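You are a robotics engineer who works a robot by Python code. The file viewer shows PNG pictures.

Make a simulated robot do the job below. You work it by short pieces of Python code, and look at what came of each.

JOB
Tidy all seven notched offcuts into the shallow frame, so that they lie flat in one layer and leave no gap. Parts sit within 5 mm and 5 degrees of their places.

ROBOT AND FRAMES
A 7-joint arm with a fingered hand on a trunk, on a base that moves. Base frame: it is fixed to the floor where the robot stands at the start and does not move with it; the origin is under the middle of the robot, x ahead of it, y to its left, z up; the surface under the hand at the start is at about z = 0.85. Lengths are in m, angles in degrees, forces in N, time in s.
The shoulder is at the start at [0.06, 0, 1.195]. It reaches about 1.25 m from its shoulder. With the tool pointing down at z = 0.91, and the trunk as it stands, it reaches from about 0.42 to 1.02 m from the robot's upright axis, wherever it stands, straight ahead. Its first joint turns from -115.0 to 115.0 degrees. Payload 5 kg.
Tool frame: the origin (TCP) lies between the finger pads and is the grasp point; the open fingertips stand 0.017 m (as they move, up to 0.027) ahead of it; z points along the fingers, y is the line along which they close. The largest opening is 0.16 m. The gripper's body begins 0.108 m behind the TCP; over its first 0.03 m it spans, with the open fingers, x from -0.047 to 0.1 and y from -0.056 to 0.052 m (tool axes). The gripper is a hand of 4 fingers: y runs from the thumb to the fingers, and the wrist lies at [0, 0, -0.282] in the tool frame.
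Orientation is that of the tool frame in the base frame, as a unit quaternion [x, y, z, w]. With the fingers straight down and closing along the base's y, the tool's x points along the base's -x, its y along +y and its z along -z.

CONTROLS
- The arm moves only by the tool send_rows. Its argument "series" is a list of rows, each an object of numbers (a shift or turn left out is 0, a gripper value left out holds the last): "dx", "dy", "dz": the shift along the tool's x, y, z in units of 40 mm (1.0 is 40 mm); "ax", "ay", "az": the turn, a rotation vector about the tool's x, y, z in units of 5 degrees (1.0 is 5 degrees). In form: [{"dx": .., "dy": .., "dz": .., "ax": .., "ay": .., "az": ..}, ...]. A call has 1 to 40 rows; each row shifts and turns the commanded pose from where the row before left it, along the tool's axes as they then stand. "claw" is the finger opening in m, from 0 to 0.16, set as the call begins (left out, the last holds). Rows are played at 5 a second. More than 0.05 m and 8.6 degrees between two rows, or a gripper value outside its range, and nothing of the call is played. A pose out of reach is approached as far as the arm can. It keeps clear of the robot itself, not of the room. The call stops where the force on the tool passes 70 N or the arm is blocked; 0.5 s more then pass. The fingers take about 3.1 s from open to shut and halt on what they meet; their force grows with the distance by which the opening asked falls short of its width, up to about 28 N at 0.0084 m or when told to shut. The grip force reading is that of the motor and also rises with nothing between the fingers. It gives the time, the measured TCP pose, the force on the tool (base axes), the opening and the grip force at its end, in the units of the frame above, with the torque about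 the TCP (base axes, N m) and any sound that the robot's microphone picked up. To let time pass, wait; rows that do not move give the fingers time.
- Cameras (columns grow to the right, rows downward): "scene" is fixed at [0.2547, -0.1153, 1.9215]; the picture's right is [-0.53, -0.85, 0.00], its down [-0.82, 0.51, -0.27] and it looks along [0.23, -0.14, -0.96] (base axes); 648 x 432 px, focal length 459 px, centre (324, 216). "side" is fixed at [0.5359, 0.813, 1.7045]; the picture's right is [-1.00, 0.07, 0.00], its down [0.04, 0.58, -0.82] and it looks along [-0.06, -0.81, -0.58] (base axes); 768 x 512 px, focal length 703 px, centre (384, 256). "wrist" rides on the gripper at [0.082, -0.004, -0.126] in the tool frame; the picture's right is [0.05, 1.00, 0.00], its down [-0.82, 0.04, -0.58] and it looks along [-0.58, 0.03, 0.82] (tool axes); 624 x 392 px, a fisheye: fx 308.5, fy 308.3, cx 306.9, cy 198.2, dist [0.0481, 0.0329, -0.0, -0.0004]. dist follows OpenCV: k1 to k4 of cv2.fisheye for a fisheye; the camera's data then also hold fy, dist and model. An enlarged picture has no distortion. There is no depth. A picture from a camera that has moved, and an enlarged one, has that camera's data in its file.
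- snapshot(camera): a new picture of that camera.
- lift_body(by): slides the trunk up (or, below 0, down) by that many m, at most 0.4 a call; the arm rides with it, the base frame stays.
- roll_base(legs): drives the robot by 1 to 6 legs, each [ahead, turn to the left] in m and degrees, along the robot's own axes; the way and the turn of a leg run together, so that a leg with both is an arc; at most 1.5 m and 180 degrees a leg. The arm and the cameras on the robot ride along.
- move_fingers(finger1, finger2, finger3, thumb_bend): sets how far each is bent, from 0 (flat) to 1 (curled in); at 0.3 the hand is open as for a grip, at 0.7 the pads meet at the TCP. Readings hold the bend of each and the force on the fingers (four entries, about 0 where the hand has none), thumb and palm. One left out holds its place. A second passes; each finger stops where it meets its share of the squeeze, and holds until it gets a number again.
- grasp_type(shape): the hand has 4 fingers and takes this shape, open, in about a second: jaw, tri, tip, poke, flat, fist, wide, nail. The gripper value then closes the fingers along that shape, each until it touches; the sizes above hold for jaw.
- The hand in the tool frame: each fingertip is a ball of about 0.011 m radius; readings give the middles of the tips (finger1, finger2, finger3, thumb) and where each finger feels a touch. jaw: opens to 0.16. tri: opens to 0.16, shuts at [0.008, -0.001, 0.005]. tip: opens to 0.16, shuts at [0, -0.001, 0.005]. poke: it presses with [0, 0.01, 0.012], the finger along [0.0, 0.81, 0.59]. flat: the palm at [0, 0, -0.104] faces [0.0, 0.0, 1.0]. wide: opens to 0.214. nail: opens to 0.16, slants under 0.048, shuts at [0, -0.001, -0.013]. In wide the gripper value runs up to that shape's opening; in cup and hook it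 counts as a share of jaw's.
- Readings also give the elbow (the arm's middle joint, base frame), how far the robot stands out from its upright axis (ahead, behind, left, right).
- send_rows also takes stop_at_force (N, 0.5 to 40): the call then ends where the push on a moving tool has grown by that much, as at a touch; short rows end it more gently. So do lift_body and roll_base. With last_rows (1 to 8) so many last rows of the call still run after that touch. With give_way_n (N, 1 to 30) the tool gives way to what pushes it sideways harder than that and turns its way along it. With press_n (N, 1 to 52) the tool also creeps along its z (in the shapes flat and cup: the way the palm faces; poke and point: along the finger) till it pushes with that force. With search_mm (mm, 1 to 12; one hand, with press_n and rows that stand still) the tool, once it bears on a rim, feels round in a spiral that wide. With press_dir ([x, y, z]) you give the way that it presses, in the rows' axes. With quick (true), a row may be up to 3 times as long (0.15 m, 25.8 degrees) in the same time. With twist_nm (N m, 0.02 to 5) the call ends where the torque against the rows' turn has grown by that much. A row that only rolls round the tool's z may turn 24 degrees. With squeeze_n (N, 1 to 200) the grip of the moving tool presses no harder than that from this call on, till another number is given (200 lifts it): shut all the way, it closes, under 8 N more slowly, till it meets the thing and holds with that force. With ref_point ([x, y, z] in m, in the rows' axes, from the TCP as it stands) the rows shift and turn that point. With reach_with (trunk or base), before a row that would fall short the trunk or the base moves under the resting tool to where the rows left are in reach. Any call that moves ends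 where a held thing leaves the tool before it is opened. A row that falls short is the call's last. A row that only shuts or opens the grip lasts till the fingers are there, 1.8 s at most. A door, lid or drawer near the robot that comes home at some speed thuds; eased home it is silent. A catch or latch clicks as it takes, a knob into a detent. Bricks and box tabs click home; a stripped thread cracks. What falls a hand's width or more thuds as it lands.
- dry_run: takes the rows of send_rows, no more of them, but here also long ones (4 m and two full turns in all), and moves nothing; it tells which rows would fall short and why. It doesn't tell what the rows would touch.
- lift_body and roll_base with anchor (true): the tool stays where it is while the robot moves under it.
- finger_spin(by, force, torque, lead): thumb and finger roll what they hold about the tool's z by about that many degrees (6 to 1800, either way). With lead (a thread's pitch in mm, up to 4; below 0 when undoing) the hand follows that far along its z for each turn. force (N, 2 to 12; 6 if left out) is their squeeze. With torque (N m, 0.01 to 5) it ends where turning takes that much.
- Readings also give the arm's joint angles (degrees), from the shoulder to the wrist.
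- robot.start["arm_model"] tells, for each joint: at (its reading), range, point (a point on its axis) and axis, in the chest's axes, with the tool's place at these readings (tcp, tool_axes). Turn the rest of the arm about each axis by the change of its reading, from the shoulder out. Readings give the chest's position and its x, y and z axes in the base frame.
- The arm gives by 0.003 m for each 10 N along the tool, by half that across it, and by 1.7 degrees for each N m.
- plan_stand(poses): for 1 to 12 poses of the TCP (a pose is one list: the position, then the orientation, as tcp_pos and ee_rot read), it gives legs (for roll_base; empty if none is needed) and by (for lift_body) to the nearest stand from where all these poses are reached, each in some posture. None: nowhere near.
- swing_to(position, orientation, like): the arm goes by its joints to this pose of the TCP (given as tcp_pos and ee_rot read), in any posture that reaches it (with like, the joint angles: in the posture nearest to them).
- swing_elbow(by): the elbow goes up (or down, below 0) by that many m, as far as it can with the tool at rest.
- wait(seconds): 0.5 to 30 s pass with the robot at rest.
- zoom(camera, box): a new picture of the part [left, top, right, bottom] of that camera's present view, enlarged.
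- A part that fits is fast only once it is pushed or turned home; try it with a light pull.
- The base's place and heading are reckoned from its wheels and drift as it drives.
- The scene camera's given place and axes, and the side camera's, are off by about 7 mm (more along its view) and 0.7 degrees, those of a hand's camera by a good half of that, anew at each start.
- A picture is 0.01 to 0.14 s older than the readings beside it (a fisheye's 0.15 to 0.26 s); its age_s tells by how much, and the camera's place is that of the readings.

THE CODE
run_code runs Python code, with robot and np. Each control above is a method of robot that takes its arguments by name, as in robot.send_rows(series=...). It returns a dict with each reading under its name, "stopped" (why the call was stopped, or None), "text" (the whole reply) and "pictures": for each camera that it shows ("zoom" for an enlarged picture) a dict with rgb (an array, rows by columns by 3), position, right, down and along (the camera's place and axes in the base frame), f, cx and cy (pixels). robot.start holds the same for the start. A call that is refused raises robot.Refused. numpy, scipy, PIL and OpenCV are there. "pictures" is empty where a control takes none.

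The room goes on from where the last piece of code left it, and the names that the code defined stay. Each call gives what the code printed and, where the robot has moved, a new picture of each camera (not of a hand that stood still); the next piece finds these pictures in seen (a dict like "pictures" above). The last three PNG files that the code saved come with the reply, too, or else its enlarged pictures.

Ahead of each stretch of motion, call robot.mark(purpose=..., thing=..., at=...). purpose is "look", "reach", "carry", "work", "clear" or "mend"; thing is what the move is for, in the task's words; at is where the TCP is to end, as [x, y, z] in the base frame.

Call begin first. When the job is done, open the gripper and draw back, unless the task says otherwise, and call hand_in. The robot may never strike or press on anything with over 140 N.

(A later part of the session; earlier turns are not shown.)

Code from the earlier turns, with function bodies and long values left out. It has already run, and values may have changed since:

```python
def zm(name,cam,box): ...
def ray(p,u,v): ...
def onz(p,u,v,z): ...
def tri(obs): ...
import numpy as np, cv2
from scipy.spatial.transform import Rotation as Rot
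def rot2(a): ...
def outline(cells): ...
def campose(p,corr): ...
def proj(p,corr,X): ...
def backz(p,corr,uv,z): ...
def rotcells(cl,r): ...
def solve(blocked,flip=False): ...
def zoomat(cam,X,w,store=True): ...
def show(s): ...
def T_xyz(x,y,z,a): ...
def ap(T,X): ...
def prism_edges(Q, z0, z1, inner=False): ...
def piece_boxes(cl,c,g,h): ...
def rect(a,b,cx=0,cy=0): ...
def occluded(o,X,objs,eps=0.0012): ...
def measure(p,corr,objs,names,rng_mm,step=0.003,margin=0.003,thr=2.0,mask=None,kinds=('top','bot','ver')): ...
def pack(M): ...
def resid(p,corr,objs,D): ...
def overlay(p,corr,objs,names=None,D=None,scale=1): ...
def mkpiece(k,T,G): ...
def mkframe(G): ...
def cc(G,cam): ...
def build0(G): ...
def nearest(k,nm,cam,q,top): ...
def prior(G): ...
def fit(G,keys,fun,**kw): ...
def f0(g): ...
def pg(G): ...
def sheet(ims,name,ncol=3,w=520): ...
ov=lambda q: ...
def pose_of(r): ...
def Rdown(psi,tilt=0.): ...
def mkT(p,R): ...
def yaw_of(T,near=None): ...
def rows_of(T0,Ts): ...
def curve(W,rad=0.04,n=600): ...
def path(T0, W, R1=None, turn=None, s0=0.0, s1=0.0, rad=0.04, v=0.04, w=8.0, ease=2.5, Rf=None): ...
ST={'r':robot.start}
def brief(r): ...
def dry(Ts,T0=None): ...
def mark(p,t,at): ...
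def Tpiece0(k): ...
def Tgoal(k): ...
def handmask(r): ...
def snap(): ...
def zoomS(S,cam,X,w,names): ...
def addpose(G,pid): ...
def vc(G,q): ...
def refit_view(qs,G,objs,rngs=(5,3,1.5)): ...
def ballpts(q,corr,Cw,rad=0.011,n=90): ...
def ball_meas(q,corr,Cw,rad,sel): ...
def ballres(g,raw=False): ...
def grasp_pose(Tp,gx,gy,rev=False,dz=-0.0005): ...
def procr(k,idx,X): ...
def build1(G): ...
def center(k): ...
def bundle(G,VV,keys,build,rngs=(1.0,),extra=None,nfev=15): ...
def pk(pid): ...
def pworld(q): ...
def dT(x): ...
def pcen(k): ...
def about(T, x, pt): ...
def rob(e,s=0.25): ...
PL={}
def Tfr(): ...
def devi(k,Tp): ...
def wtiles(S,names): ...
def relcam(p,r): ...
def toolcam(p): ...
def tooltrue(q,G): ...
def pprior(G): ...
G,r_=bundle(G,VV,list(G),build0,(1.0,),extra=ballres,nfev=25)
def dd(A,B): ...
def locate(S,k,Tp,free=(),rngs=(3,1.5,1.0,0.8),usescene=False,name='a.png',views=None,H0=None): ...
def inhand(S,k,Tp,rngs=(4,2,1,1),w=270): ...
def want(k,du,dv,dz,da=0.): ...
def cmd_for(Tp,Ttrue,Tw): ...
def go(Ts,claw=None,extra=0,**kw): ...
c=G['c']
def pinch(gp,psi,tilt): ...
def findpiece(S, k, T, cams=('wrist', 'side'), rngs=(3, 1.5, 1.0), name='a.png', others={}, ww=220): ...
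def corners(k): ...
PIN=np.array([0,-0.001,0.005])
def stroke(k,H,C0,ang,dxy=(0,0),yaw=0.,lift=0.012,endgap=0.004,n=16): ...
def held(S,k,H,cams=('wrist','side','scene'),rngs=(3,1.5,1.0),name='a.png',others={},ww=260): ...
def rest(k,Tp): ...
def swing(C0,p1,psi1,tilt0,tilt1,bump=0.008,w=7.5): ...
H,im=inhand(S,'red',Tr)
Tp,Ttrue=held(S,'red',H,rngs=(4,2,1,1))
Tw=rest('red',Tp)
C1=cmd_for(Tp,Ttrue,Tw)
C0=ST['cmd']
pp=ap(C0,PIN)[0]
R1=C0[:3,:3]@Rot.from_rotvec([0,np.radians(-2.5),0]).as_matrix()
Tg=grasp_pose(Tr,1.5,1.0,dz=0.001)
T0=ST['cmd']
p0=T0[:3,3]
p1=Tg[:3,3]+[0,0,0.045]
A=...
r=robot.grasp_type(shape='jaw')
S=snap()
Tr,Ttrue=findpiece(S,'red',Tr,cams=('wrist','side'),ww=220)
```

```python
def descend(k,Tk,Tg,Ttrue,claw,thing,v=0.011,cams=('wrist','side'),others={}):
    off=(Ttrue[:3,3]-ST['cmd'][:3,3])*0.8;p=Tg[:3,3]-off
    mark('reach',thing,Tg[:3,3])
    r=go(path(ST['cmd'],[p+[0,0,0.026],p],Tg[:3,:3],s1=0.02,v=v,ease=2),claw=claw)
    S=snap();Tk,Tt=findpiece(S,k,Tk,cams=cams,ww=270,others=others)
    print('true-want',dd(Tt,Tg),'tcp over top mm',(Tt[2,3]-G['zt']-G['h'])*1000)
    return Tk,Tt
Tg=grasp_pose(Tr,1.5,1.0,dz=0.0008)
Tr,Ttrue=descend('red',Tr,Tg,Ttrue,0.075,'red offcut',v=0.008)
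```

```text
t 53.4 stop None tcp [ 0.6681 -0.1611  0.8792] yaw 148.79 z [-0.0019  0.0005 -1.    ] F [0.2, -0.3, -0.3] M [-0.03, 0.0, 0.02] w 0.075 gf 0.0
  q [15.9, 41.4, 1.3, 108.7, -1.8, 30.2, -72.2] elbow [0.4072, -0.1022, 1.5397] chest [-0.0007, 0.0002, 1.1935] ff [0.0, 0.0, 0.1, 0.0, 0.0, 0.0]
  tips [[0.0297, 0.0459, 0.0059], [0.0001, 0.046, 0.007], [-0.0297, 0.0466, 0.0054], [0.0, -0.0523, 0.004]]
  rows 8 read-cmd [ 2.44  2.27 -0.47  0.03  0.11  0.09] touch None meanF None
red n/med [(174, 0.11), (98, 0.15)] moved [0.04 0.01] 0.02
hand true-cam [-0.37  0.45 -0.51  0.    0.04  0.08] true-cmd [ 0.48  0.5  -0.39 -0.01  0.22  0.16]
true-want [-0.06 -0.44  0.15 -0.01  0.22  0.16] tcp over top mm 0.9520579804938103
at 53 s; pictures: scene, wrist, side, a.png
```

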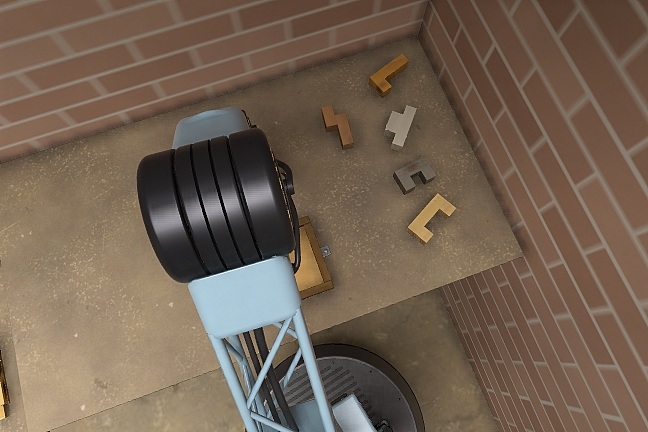

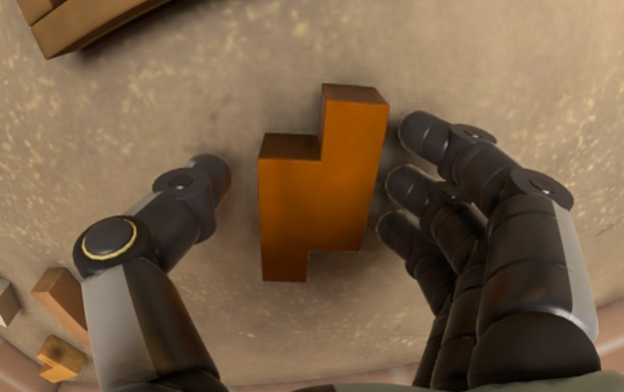

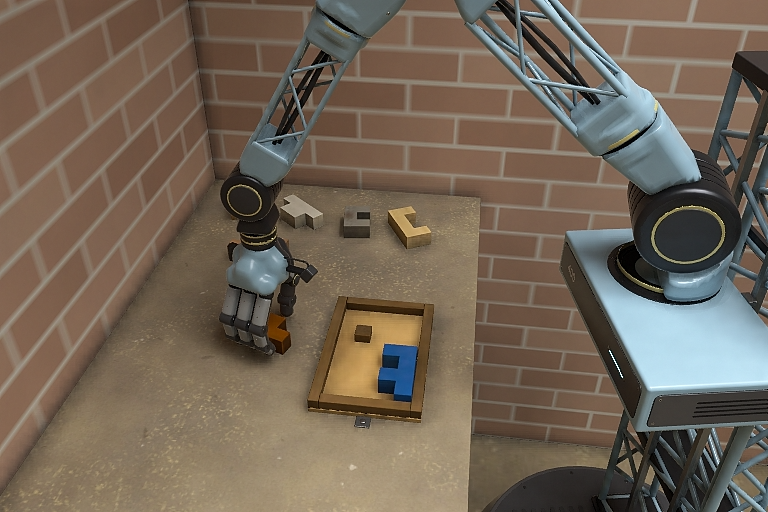

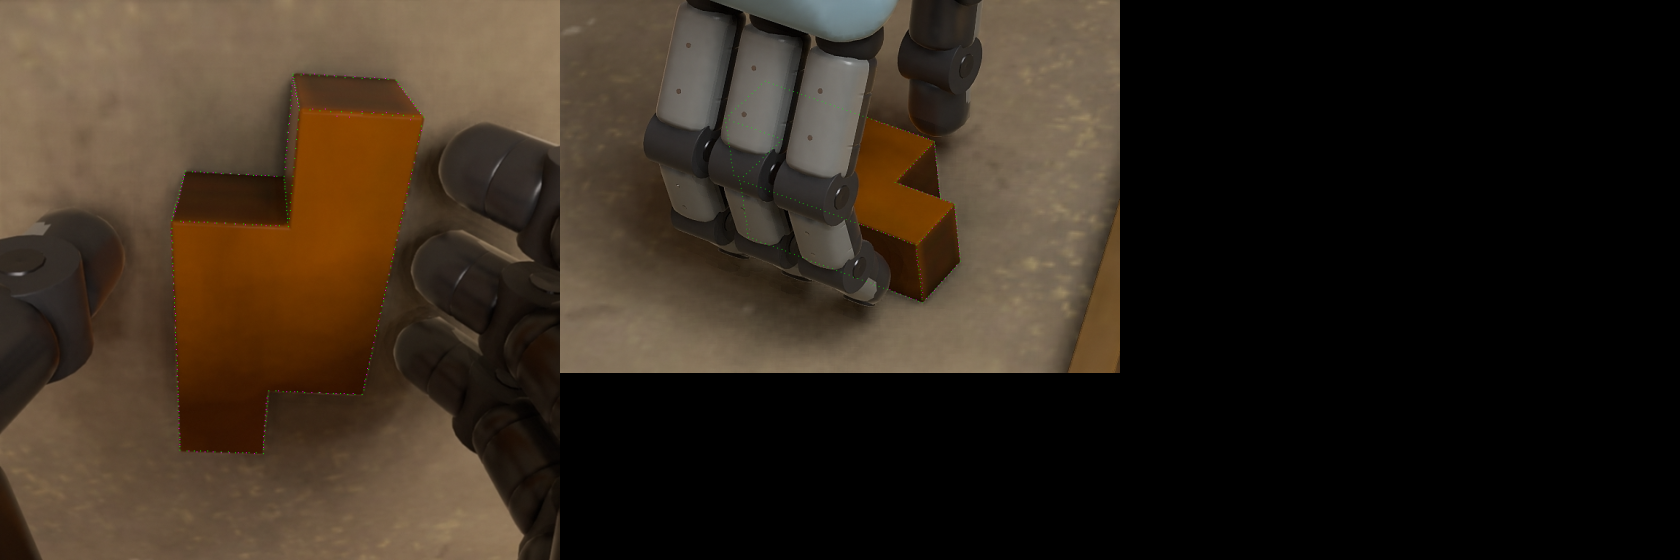

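```python
def carry(k,H,dev,near,thing,zc=0.955,v=0.032,w=7.5,dry_=False):
    Th=want(k,*dev)@np.linalg.inv(H);T0=ST['cmd'];p0=T0[:3,3];p1=Th[:3,3]-np.array([0.0003,0.0005,-0.0003])
    A=path(T0,[[p0[0],p0[1],zc],[p1[0],p1[1],zc],p1],Th[:3,:3],turn=yaw_of(Th,near[1])-yaw_of(T0,near[0]),s0=0.04,s1=0.02,rad=0.035,v=v,w=w,ease=3)
    if dry_: print(len(A),robot.dry_run(series=rows_of(T0,A))['text']);return
    mark('carry',thing,(Tgoal(k)@np.linalg.inv(H))[:3,3]);return go(A)
r=go([],claw=0.0,extra=1,squeeze_n=14)
S=snap();H,im=inhand(S,'red',Tr)
assert 0.048<r['grip_width']<0.058 and min(r['finger forces'][:3])>1
r=carry('red',H,(1,1,23),(148,78),'red offcut',zc=0.945)
S=snap();Tp,Ttrue,qs=locate(S,'red',toolcam(S['wrist'])@H,free=['blue'],H0=H)
```

```text
t 54.9 stop None tcp [ 0.6681 -0.1611  0.879 ] yaw 148.79 z [-0.0019  0.0005 -1.    ] F [0.4, 0.4, 0.3] M [-0.01, 0.0, -0.02] w 0.0529 gf 13.8
  q [15.9, 41.4, 1.3, 108.7, -1.8, 30.2, -72.2] elbow [0.4072, -0.1022, 1.5397] chest [-0.0006, 0.0002, 1.1935] ff [3.0, 3.1, 2.9, 0.0, 9.0, 0.1]
  tips [[0.0299, 0.0357, 0.0055], [0.0001, 0.0351, 0.0057], [-0.0304, 0.0355, 0.0066], [0.0002, -0.0405, 0.0042]]
  rows 1 read-cmd [ 2.44  2.27 -0.67  0.03  0.11  0.09] touch [[0.0307, 0.0261, 0.0059], [0.0003, 0.0257, 0.0057], [-0.0294, 0.0258, 0.0059], [0.0003, -0.0314, 0.0035]] meanF [0.1, 0.03, 0.08]
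inhand n 201 med 0.1665434424132915 centre in tool mm [-14.7776  -2.183   16.6435] axes x [-0.9999  0.0058  0.0162] z [ 0.0162 -0.0017  0.9999]
t 58.4 stop None tcp [ 0.5354 -0.0582  0.9139] yaw 78.07 z [-0.0058 -0.015  -0.9999] F [0.6, -0.6, -1.1] M [0.0, 0.01, -0.02] w 0.0524 gf 14.3
  q [-6.3, 29.4, -14.5, 130.9, 16.8, 21.6, -10.2] elbow [0.3433, 0.0193, 1.607] chest [-0.0006, 0.0001, 1.1935] ff [4.0, 4.9, 4.1, 0.0, 13.1, 0.0]
  tips [[0.0299, 0.0357, 0.0055], [0.0001, 0.0351, 0.0057], [-0.0304, 0.0355, 0.0066], [0.0, -0.0399, 0.0037]]
  rows 15 read-cmd [1.36 0.87 1.51 0.07 0.24 0.21] touch [[0.0296, 0.0264, 0.0058], [0.0004, 0.0273, 0.0058], [-0.0303, 0.0265, 0.0055], [-0.0001, -0.0301, 0.0043]] meanF None
n/med [(317, 0.18), (322, 0.09), (38, 0.26), (314, 0.11), (348, 0.17)]
hand true-cam [ 0.35  2.3  -0.07 -0.11  0.35 -0.01] true-cmd [-0.17  2.26 -0.08 -0.02  0.54  0.25]
red dev u,v,z mm / deg [ 3.04  1.18 24.28  0.73  0.88  0.25] sd [0.06 0.13 0.16] in tool [-14.33  -1.47  15.63] [ 0.0031 -0.0052  1.    ]
 placed blue [0.87 0.08 0.5 ]
at 58 s; pictures: scene, wrist, side, a.png
```

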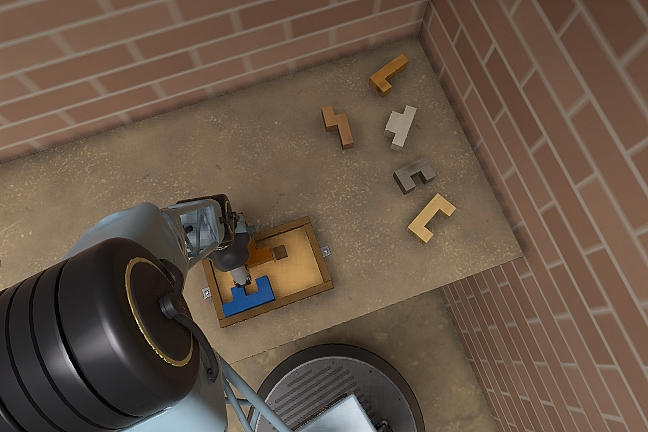

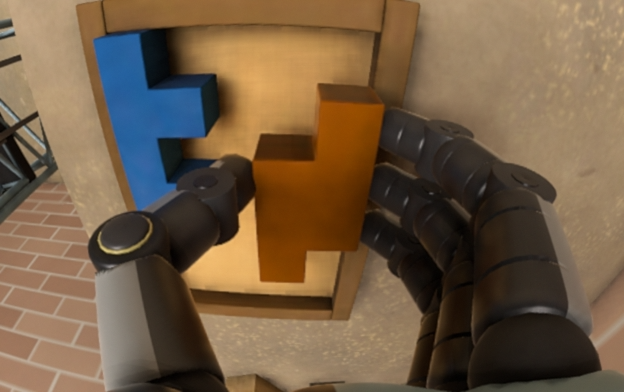

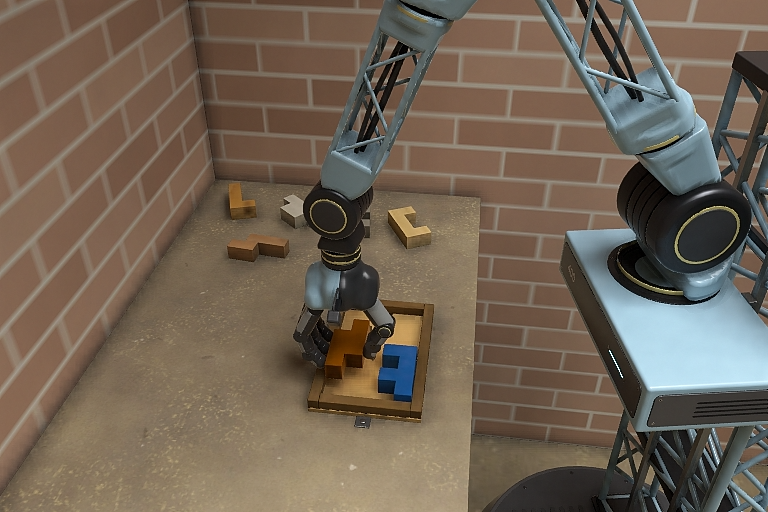

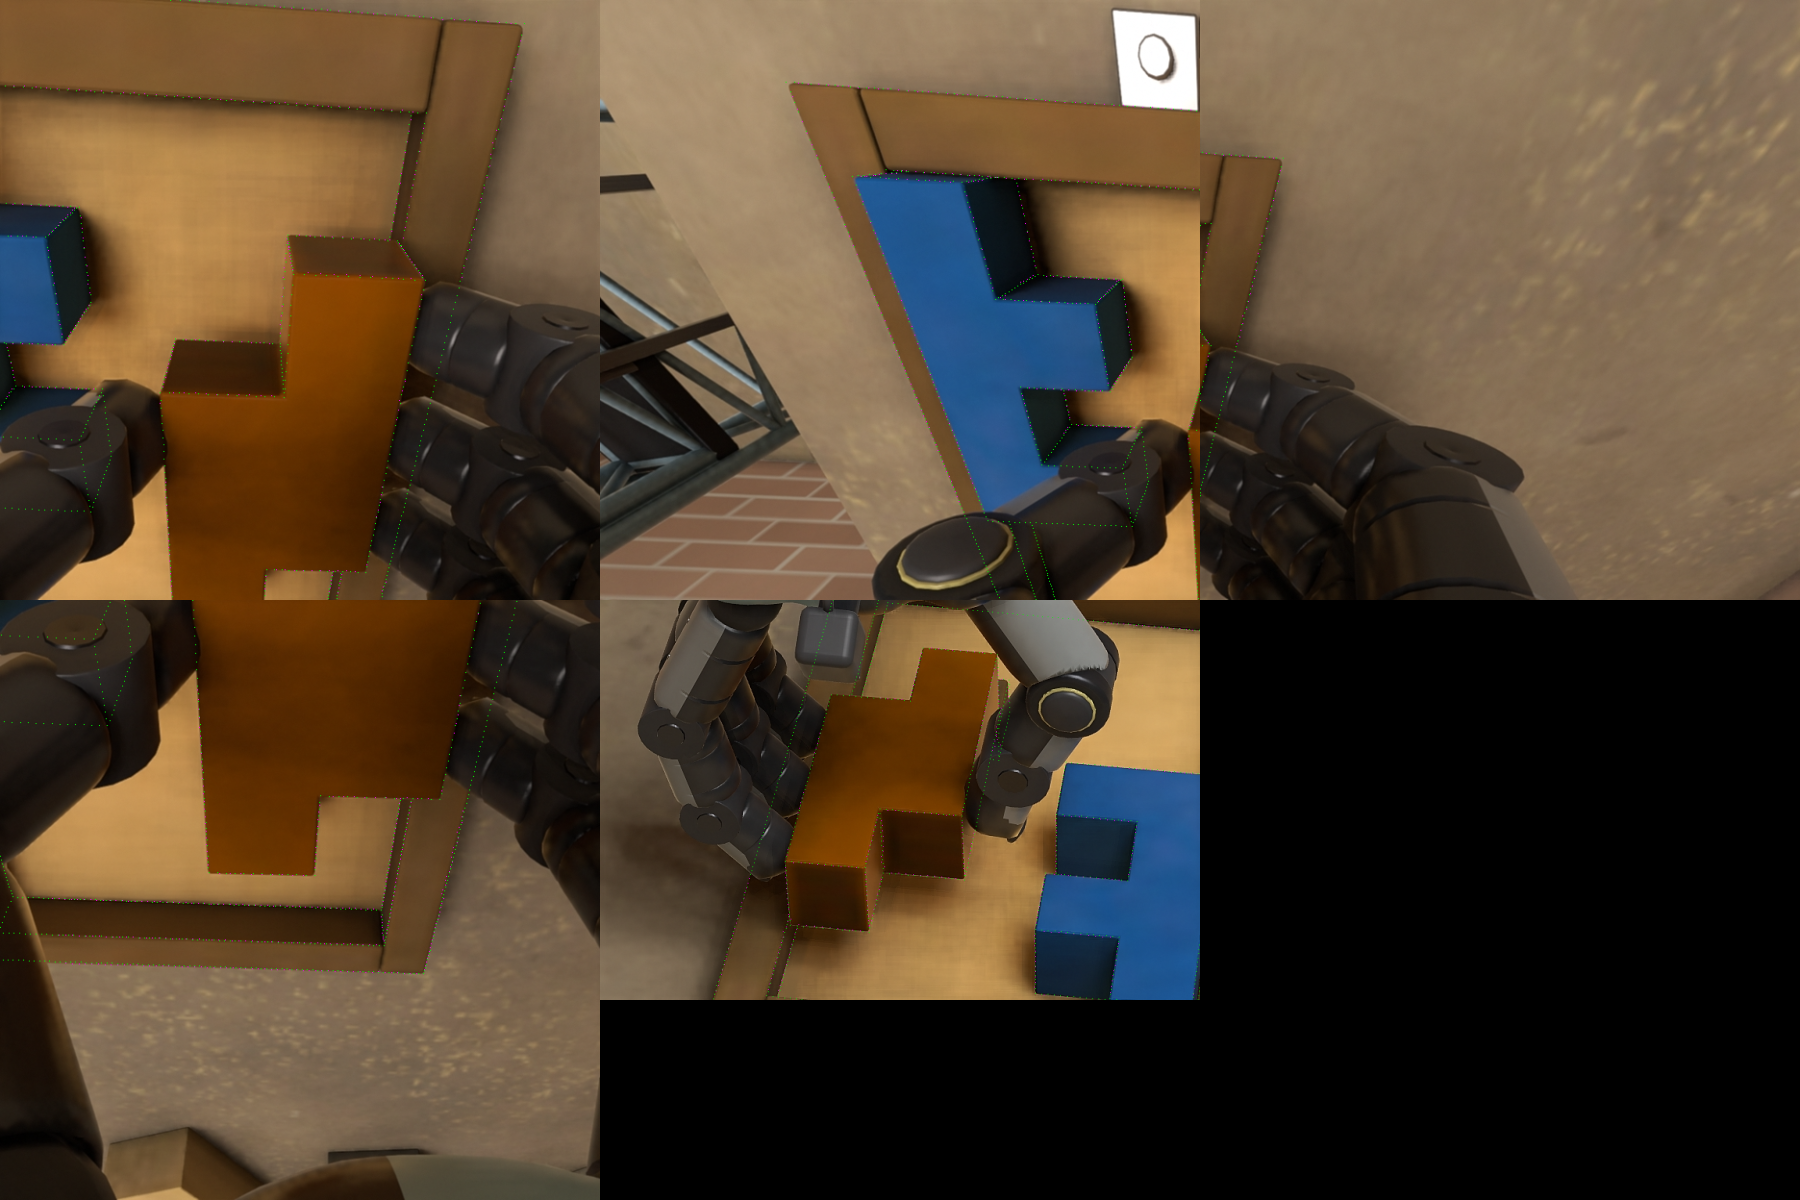

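```python
def lower(k,Tp,Ttrue,devs,thing,f=3.0,free=(),H0=None,rngs=(2.5,1.5,1.0,0.8)):
    Cs=[cmd_for(Tp,Ttrue,want(k,*d)) for d in devs];print('first step',dd(Cs[0],ST['cmd']))
    mark('carry',thing,Cs[-1][:3,3]);Hn=np.linalg.inv(Ttrue)@Tp
    r=go(Cs,stop_at_force=f)
    S=snap();return locate(S,k,toolcam(S['wrist'])@Hn,free=free,H0=H0,rngs=rngs)[:2]
Tp,Ttrue=lower('red',Tp,Ttrue,[(1.0,0.5,20),(0.9,0.4,15),(0.7,0.1,10),(0.6,-0.1,6.8)],'red offcut')
```

```text
first step [ 0.07 -2.35 -4.03  0.71 -0.89 -0.25]
t 59.5 stop None tcp [ 0.5357 -0.06    0.8968] yaw 77.66 z [ 0.0078 -0.0065 -0.9999] F [-0.1, -0.1, -0.7] M [0.03, -0.03, -0.01] w 0.0524 gf 14.3
  q [-3.2, 31.1, -11.9, 131.2, 18.7, 18.6, -12.3] elbow [0.3534, 0.007, 1.5972] chest [-0.0005, 0.0003, 1.1935] ff [4.1, 4.9, 4.0, 0.0, 13.1, 0.1]
  tips [[0.0299, 0.0357, 0.0055], [0.0001, 0.0351, 0.0057], [-0.0304, 0.0355, 0.0066], [0.0, -0.0399, 0.0037]]
  rows 4 read-cmd [ 1.08  1.94  1.65 -0.16  0.34  0.06] touch [[0.0298, 0.026, 0.0054], [-0.0001, 0.0271, 0.0051], [-0.0289, 0.0267, 0.0051], [0.0004, -0.0297, 0.0038]] meanF None
n/med [(254, 0.14), (309, 0.13), (35, 0.16), (333, 0.12), (362, 0.15)]
hand true-cam [ 1.81  2.35  0.47 -0.06  0.19 -0.  ] true-cmd [ 0.49  1.39  0.72 -0.13  0.48 -0.  ]
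red dev u,v,z mm / deg [-0.23 -0.88  7.37 -0.15  0.79 -0.33] sd [0.06 0.15 0.18] in tool [-14.42  -1.47  15.88] [-0.0089 -0.0039  1.    ]
at 60 s; pictures: scene, wrist, side, a.png
```

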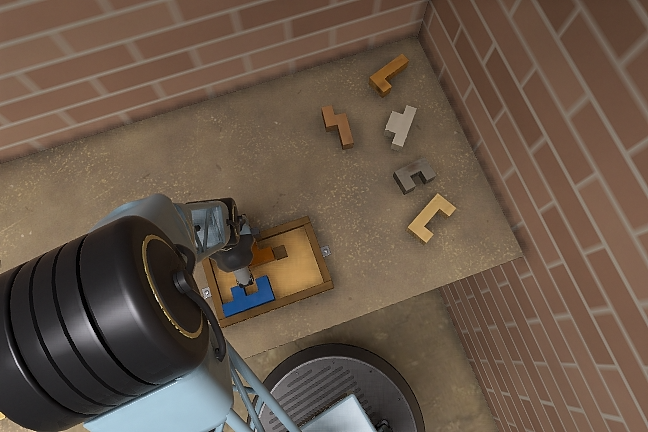

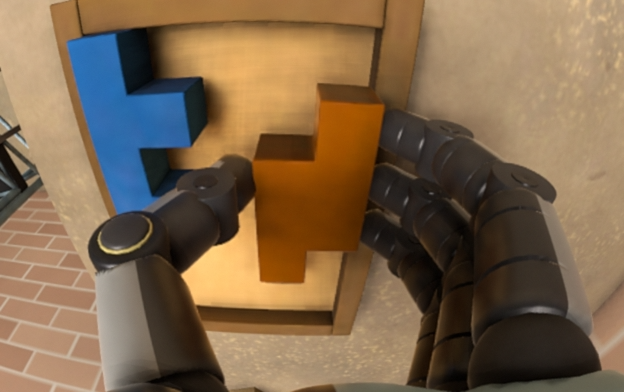

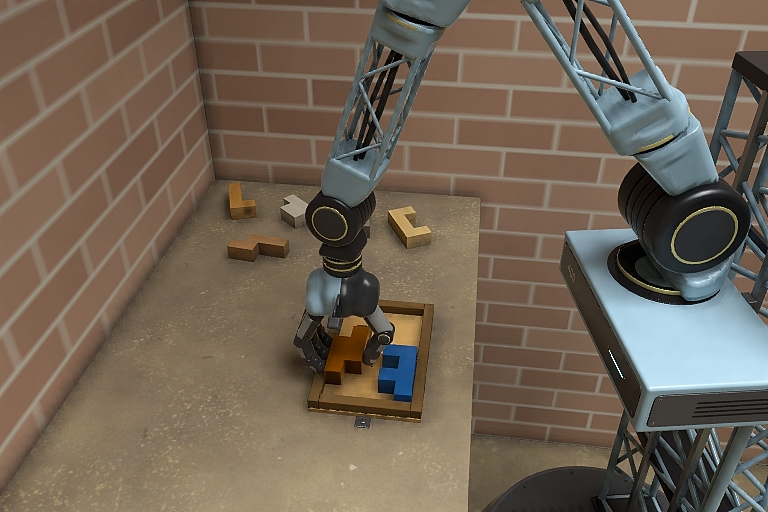

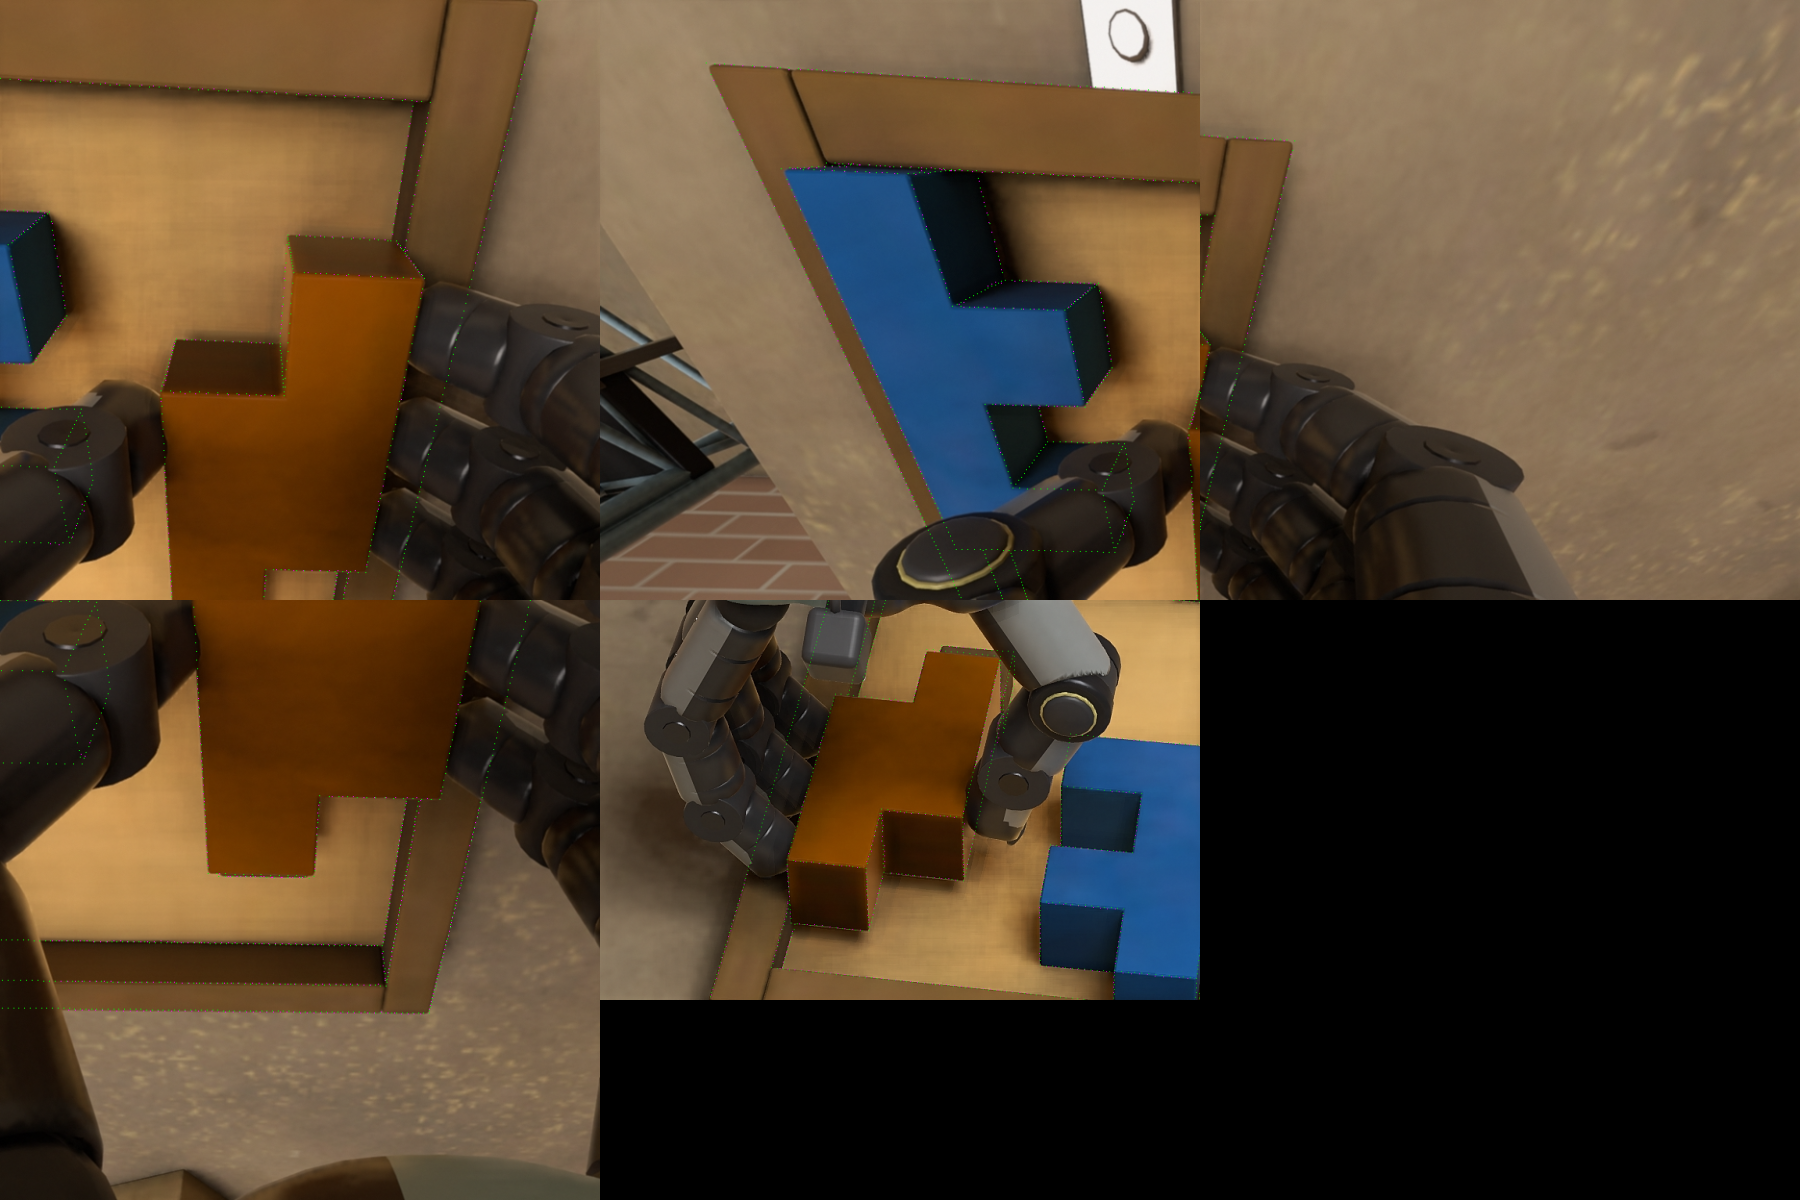

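```python
def release(k,claw,thing,Tp,free=()):
    mark('clear',thing,ST['cmd'][:3,3])
    r=go([],claw=claw,extra=1)
    d=devi(k,Tp);PL[k]=want(k,d[0],d[1],0,d[5])
    S=snap();return locate(S,None,None,free=[k]+list(free),rngs=(3,2,1.2,0.8))[1]
Ttrue=release('red',0.066,'red offcut',Tp,free=['blue'])
```

```text
t 60.9 stop None tcp [ 0.5356 -0.0602  0.8969] yaw 77.66 z [ 0.0078 -0.0065 -0.9999] F [-0.2, 0.9, 0.3] M [-0.02, 0.02, 0.0] w 0.0667 gf 0.0
  q [-3.2, 31.1, -11.8, 131.2, 18.7, 18.5, -12.3] elbow [0.3564, 0.0096, 1.5994] chest [-0.0007, 0.0003, 1.1935] ff [0.1, 0.0, 0.0, 0.0, 0.0, 0.0]
  tips [[0.03, 0.0421, 0.006], [-0.0003, 0.0434, 0.0063], [-0.0301, 0.043, 0.0067], [-0.0004, -0.047, 0.004]]
  rows 1 read-cmd [ 0.98  1.74  1.75 -0.16  0.34  0.06] touch None meanF [-0.01, 0.13, -0.42]
n/med [(300, 0.16), (300, 0.11), (35, 0.13), (385, 0.11), (397, 0.09)]
hand true-cam [ 1.83  2.73 -0.52 -0.09  0.03  0.03] true-cmd [ 0.56  1.64 -0.16 -0.18  0.27  0.06]
 placed red [ 1.78 -0.72 -0.28]
 placed blue [1.17 0.14 0.45]
at 61 s; pictures: scene, wrist, side, a.png
```

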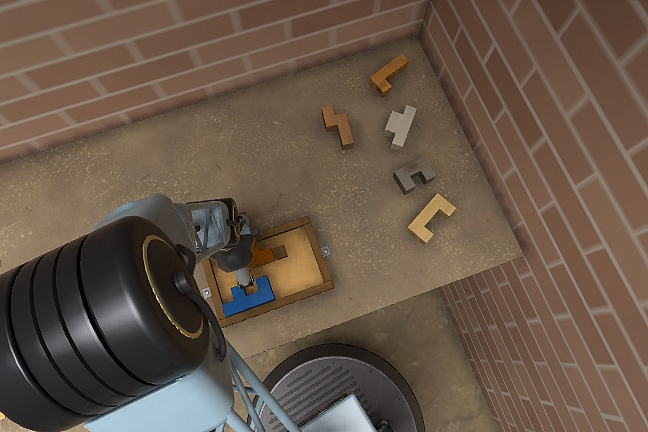

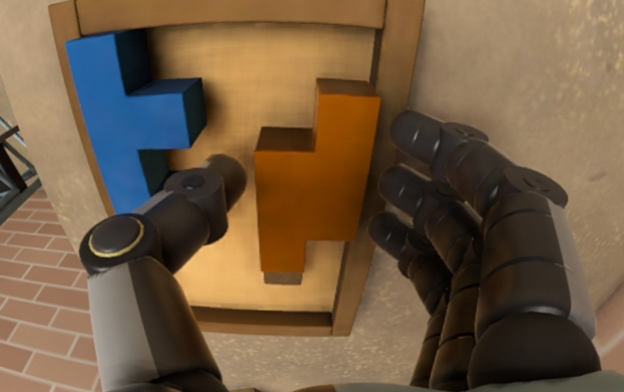

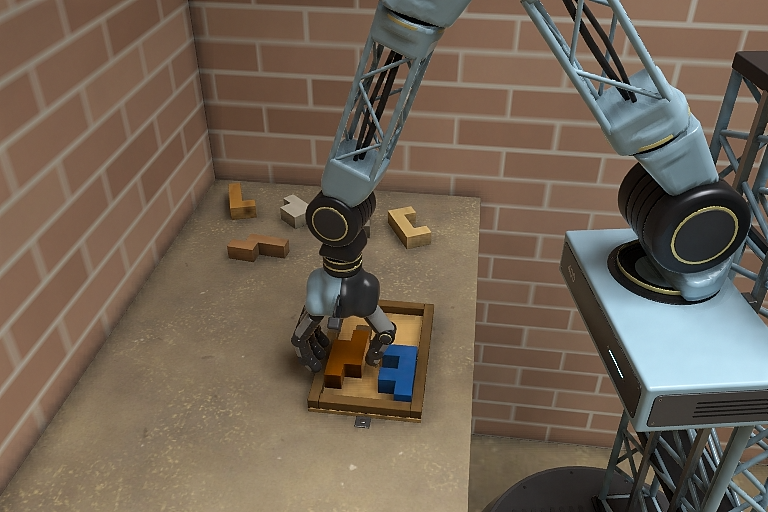

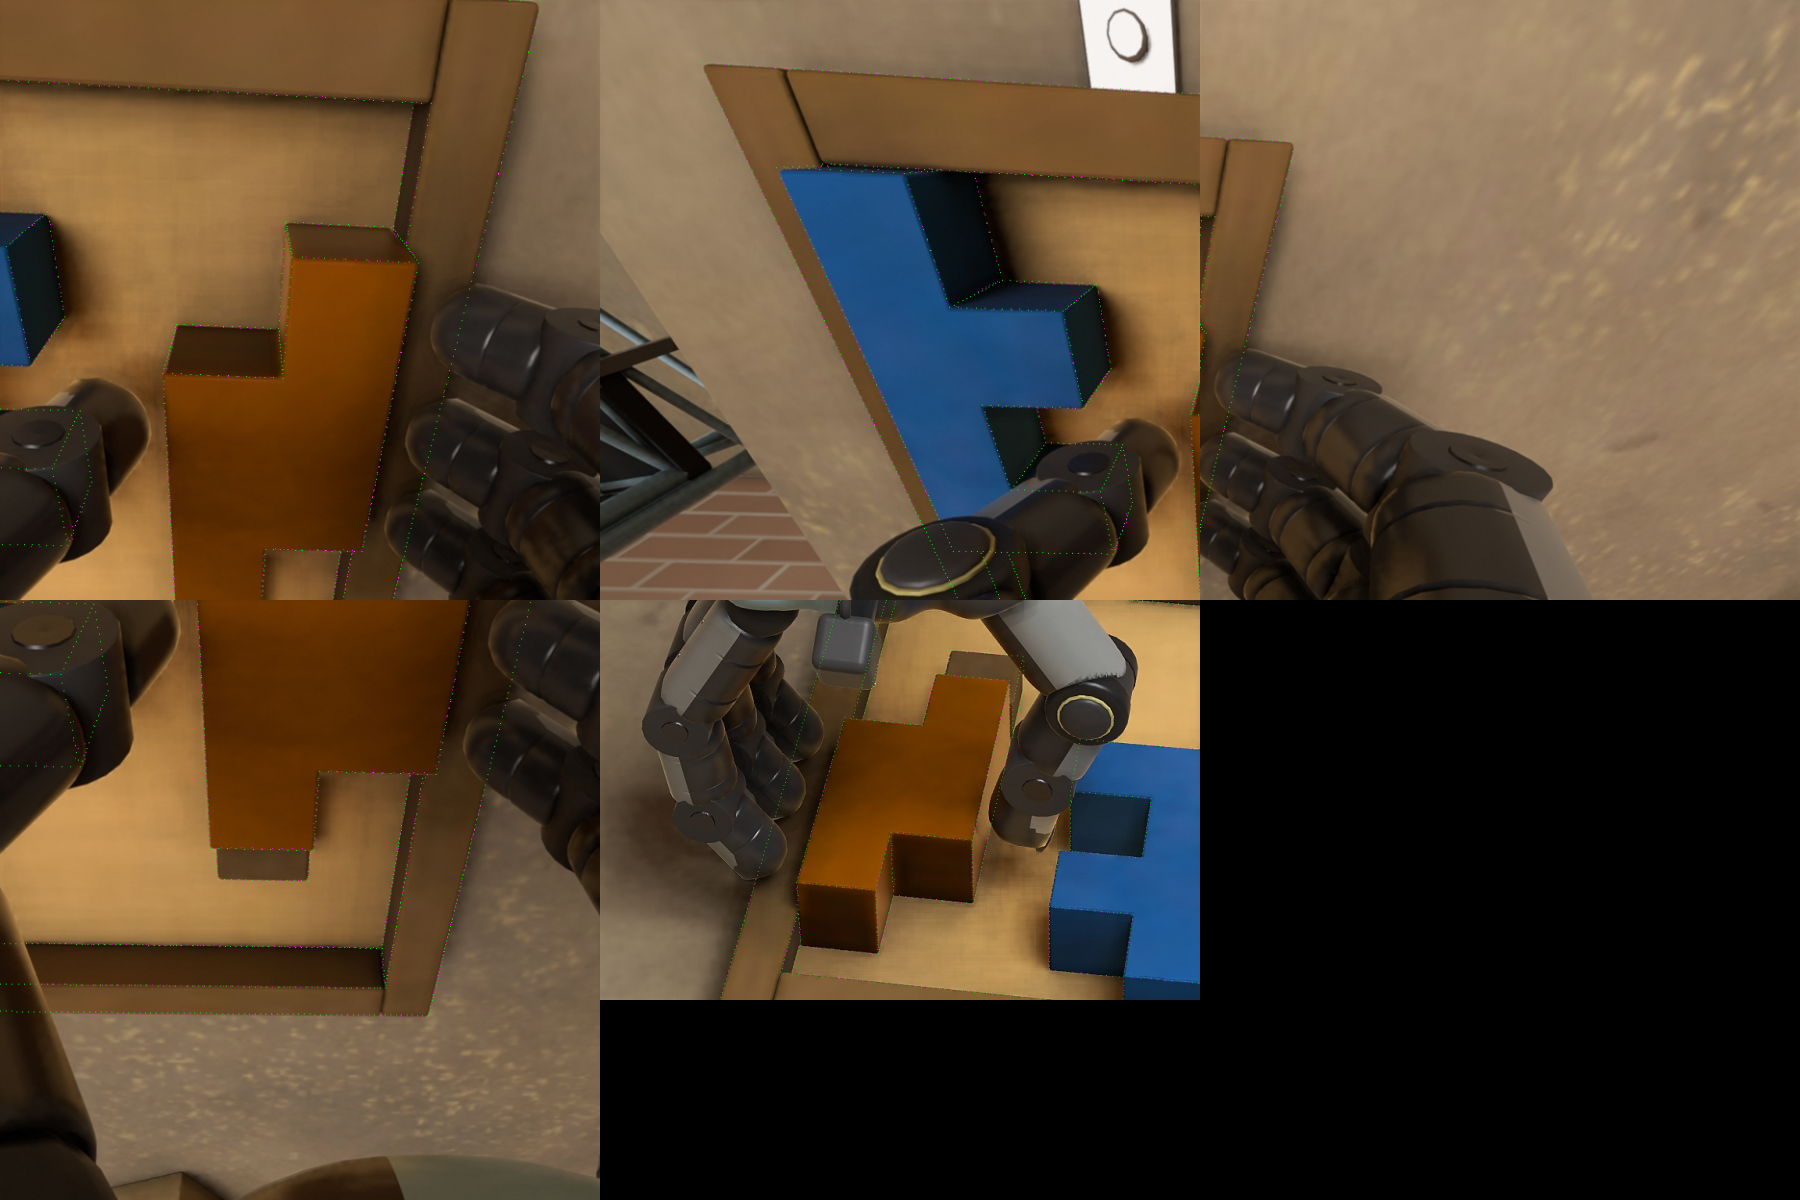

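```python
def reach(Tg,near,thing,claw,zc=0.975,hover=0.045,dry_=False,v=0.04,extra_rows=None):
    T0=ST['cmd'];p0=T0[:3,3];p1=Tg[:3,3]+[0,0,hover]
    A=path(T0,[[p0[0],p0[1],zc],[p1[0],p1[1],zc],p1],Tg[:3,:3],turn=yaw_of(Tg,near[1])-yaw_of(T0,near[0]),s0=0.03,s1=0.015,rad=0.05,v=v,w=8.2,ease=2.5)
    if dry_: print(len(A),robot.dry_run(series=rows_of(T0,A+(extra_rows or [])))['text']);return
    mark('reach',thing,Tg[:3,3]);return go(A,claw=claw)
Tk=Tpiece0('white');Tg=grasp_pose(Tk,2.5,1.0,dz=0.0008);print(Tg[:3,3],yaw_of(Tg,-50))
Tpl=want('white',0,0,6)@np.linalg.inv(Tk)@Tg
ex=[Tg]+[mkT(Tg[:3,3]*(1-t)+Tpl[:3,3]*t+[0,0,0.06*np.sin(np.pi*t)],Rdown(-52.9+221.1*t)) for t in np.linspace(0.15,1,6)]
reach(Tg,(78,-53),'white offcut',0.076,dry_=True,extra_rows=ex)
```

```text
[ 0.6371 -0.5756  0.8791] -52.8854897668312
21 every row is in reach
fingertips at the last pose, as now bent (base frame): [[0.479, 0.041, 0.889], [0.509, 0.035, 0.889], [0.538, 0.029, 0.889], [0.491, -0.052, 0.891]]
at 61 s; pictures: scene, wrist, side
```

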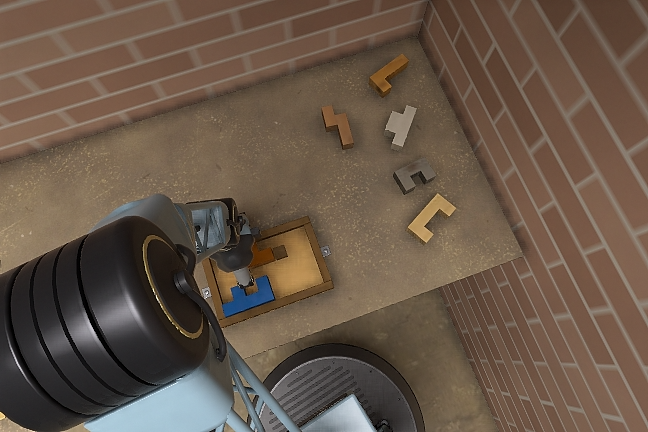

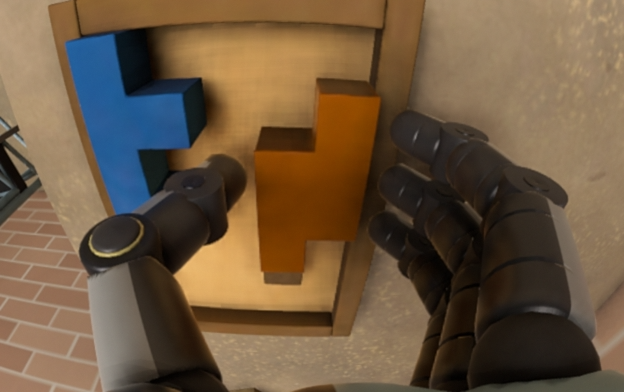

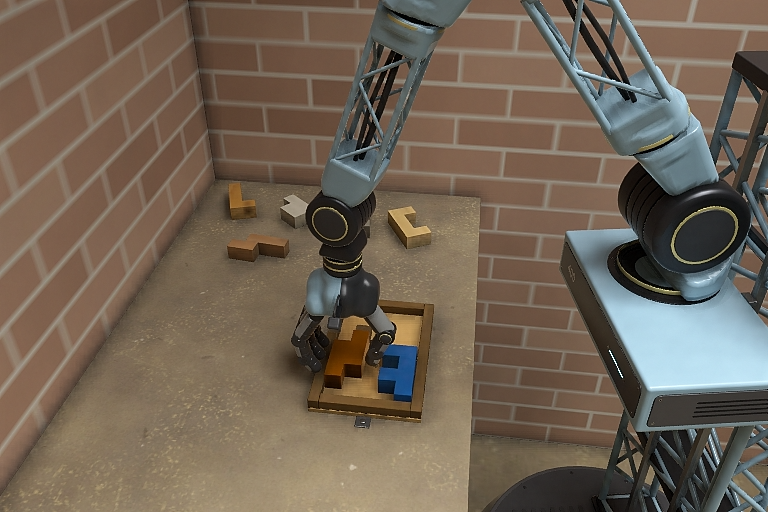

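```python
r=reach(Tg,(78,-53),'white offcut',0.076)
S=snap();Tk,Ttrue=findpiece(S,'white',Tk,cams=('wrist','side'))
```

```text
t 65.6 stop None tcp [ 0.6413 -0.5731  0.9248] yaw -52.72 z [ 0.0018  0.0036 -1.    ] F [0.9, 0.0, -0.3] M [-0.06, -0.02, 0.0] w 0.0744 gf 0.1
  q [20.4, 62.2, -44.8, 74.6, 45.4, 61.5, 71.5] elbow [0.4779, -0.187, 1.4012] chest [0.0006, -0.0008, 1.1941] ff [0.1, 0.1, 0.0, 0.0, 0.1, 0.0]
  tips [[0.0297, 0.048, 0.0068], [-0.0004, 0.0475, 0.0063], [-0.03, 0.0478, 0.0057], [0.0, -0.0501, 0.0045]]
  rows 21 read-cmd [ 4.19  2.51  0.67  0.21 -0.1   0.17] touch None meanF None
white n/med [(174, 0.07), (233, 0.12)] moved [-0.   -0.09] -0.15
hand true-cam [ 2.75 -0.01 -0.28  0.12  0.06 -0.06] true-cmd [ 5.21  0.3  -1.35  0.29  0.    0.01]
at 66 s; pictures: scene, wrist, side, a.png
```

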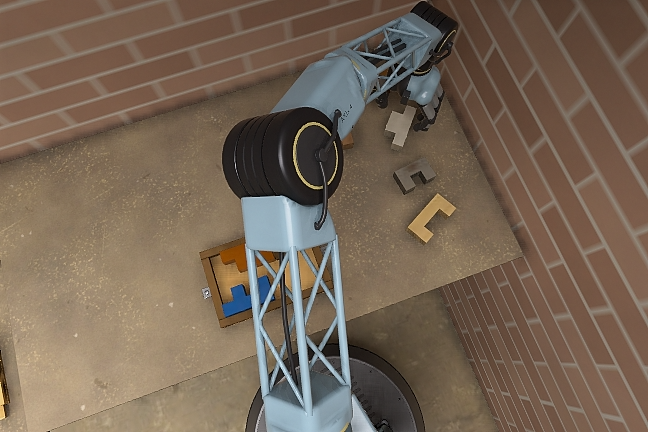

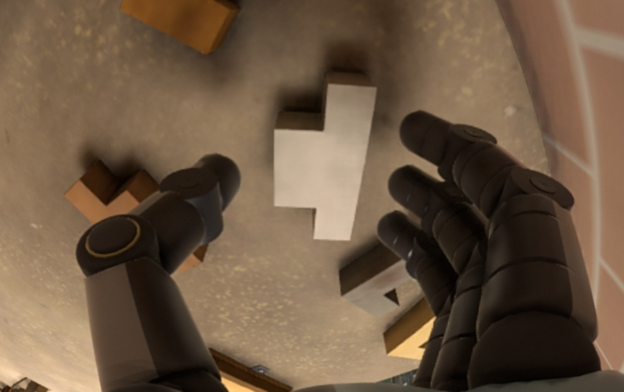

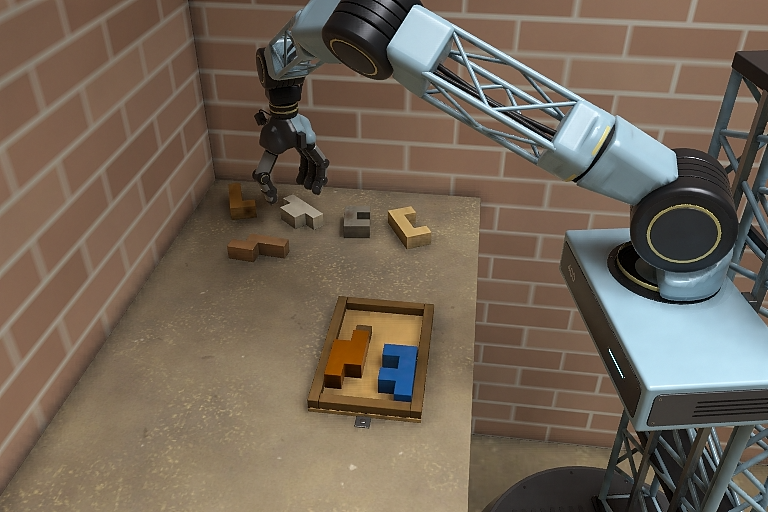

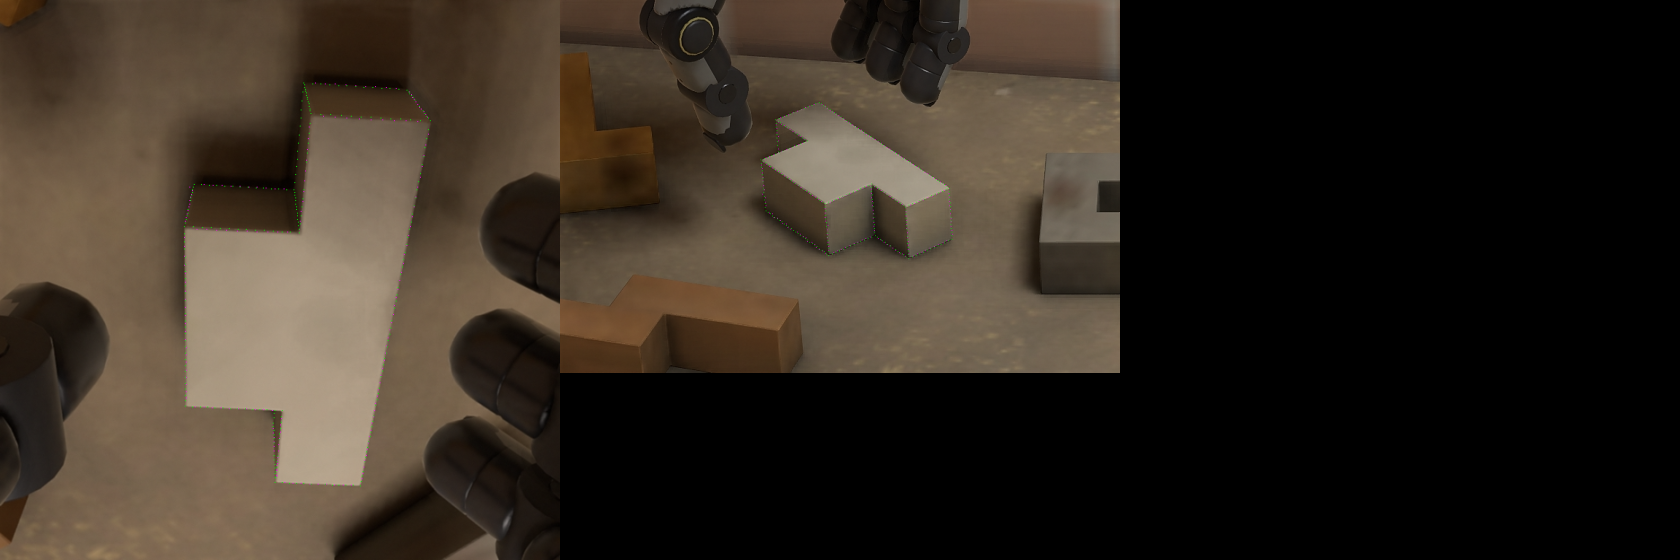

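```python
def descend(k,Tk,Tg,Ttrue,claw,thing,v=0.014,cams=('wrist','side'),others={}):
    off=(Ttrue[:3,3]-ST['cmd'][:3,3]);p=Tg[:3,3]-off
    mark('reach',thing,Tg[:3,3])
    r=go(path(ST['cmd'],[p+[0,0,0.026],p],Tg[:3,:3],s1=0.02,v=v,ease=2),claw=claw)
    S=snap();Tk,Tt=findpiece(S,k,Tk,cams=cams,ww=270,others=others)
    print('true-want',dd(Tt,Tg),'tcp over top mm',(Tt[2,3]-G['zt']-G['h'])*1000)
    return Tk,Tt
Tg=grasp_pose(Tk,2.48,1.0,dz=0.0006)
Tk,Ttrue=descend('white',Tk,Tg,Ttrue,None,'white offcut')
```

```text
t 67.1 stop None tcp [ 0.6349 -0.5739  0.8807] yaw -52.72 z [ 0.0009  0.0018 -1.    ] F [-0.6, -0.2, 0.6] M [-0.01, 0.0, -0.01] w 0.0744 gf 0.1
  q [21.3, 64.4, -43.0, 75.5, 46.6, 58.2, 70.2] elbow [0.48, -0.1947, 1.3817] chest [0.0008, -0.0009, 1.1941] ff [0.0, 0.0, 0.1, 0.0, 0.0, 0.1]
  tips [[0.0297, 0.048, 0.0068], [-0.0004, 0.0475, 0.0063], [-0.03, 0.0478, 0.0057], [0.0, -0.0501, 0.0045]]
  rows 6 read-cmd [ 3.38  1.66  0.42  0.1  -0.05  0.32] touch None meanF None
white n/med [(177, 0.13), (217, 0.12)] moved [0.08 0.  ] 0.11
hand true-cam [ 1.8  -1.59  0.56  0.04  0.09 -0.12] true-cmd [ 4.45 -0.25  0.51  0.13  0.01  0.24]
true-want [-0.76 -0.54  1.87  0.13  0.01  0.24] tcp over top mm 2.4653899667244144
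at 67 s; pictures: scene, wrist, side, a.png
```

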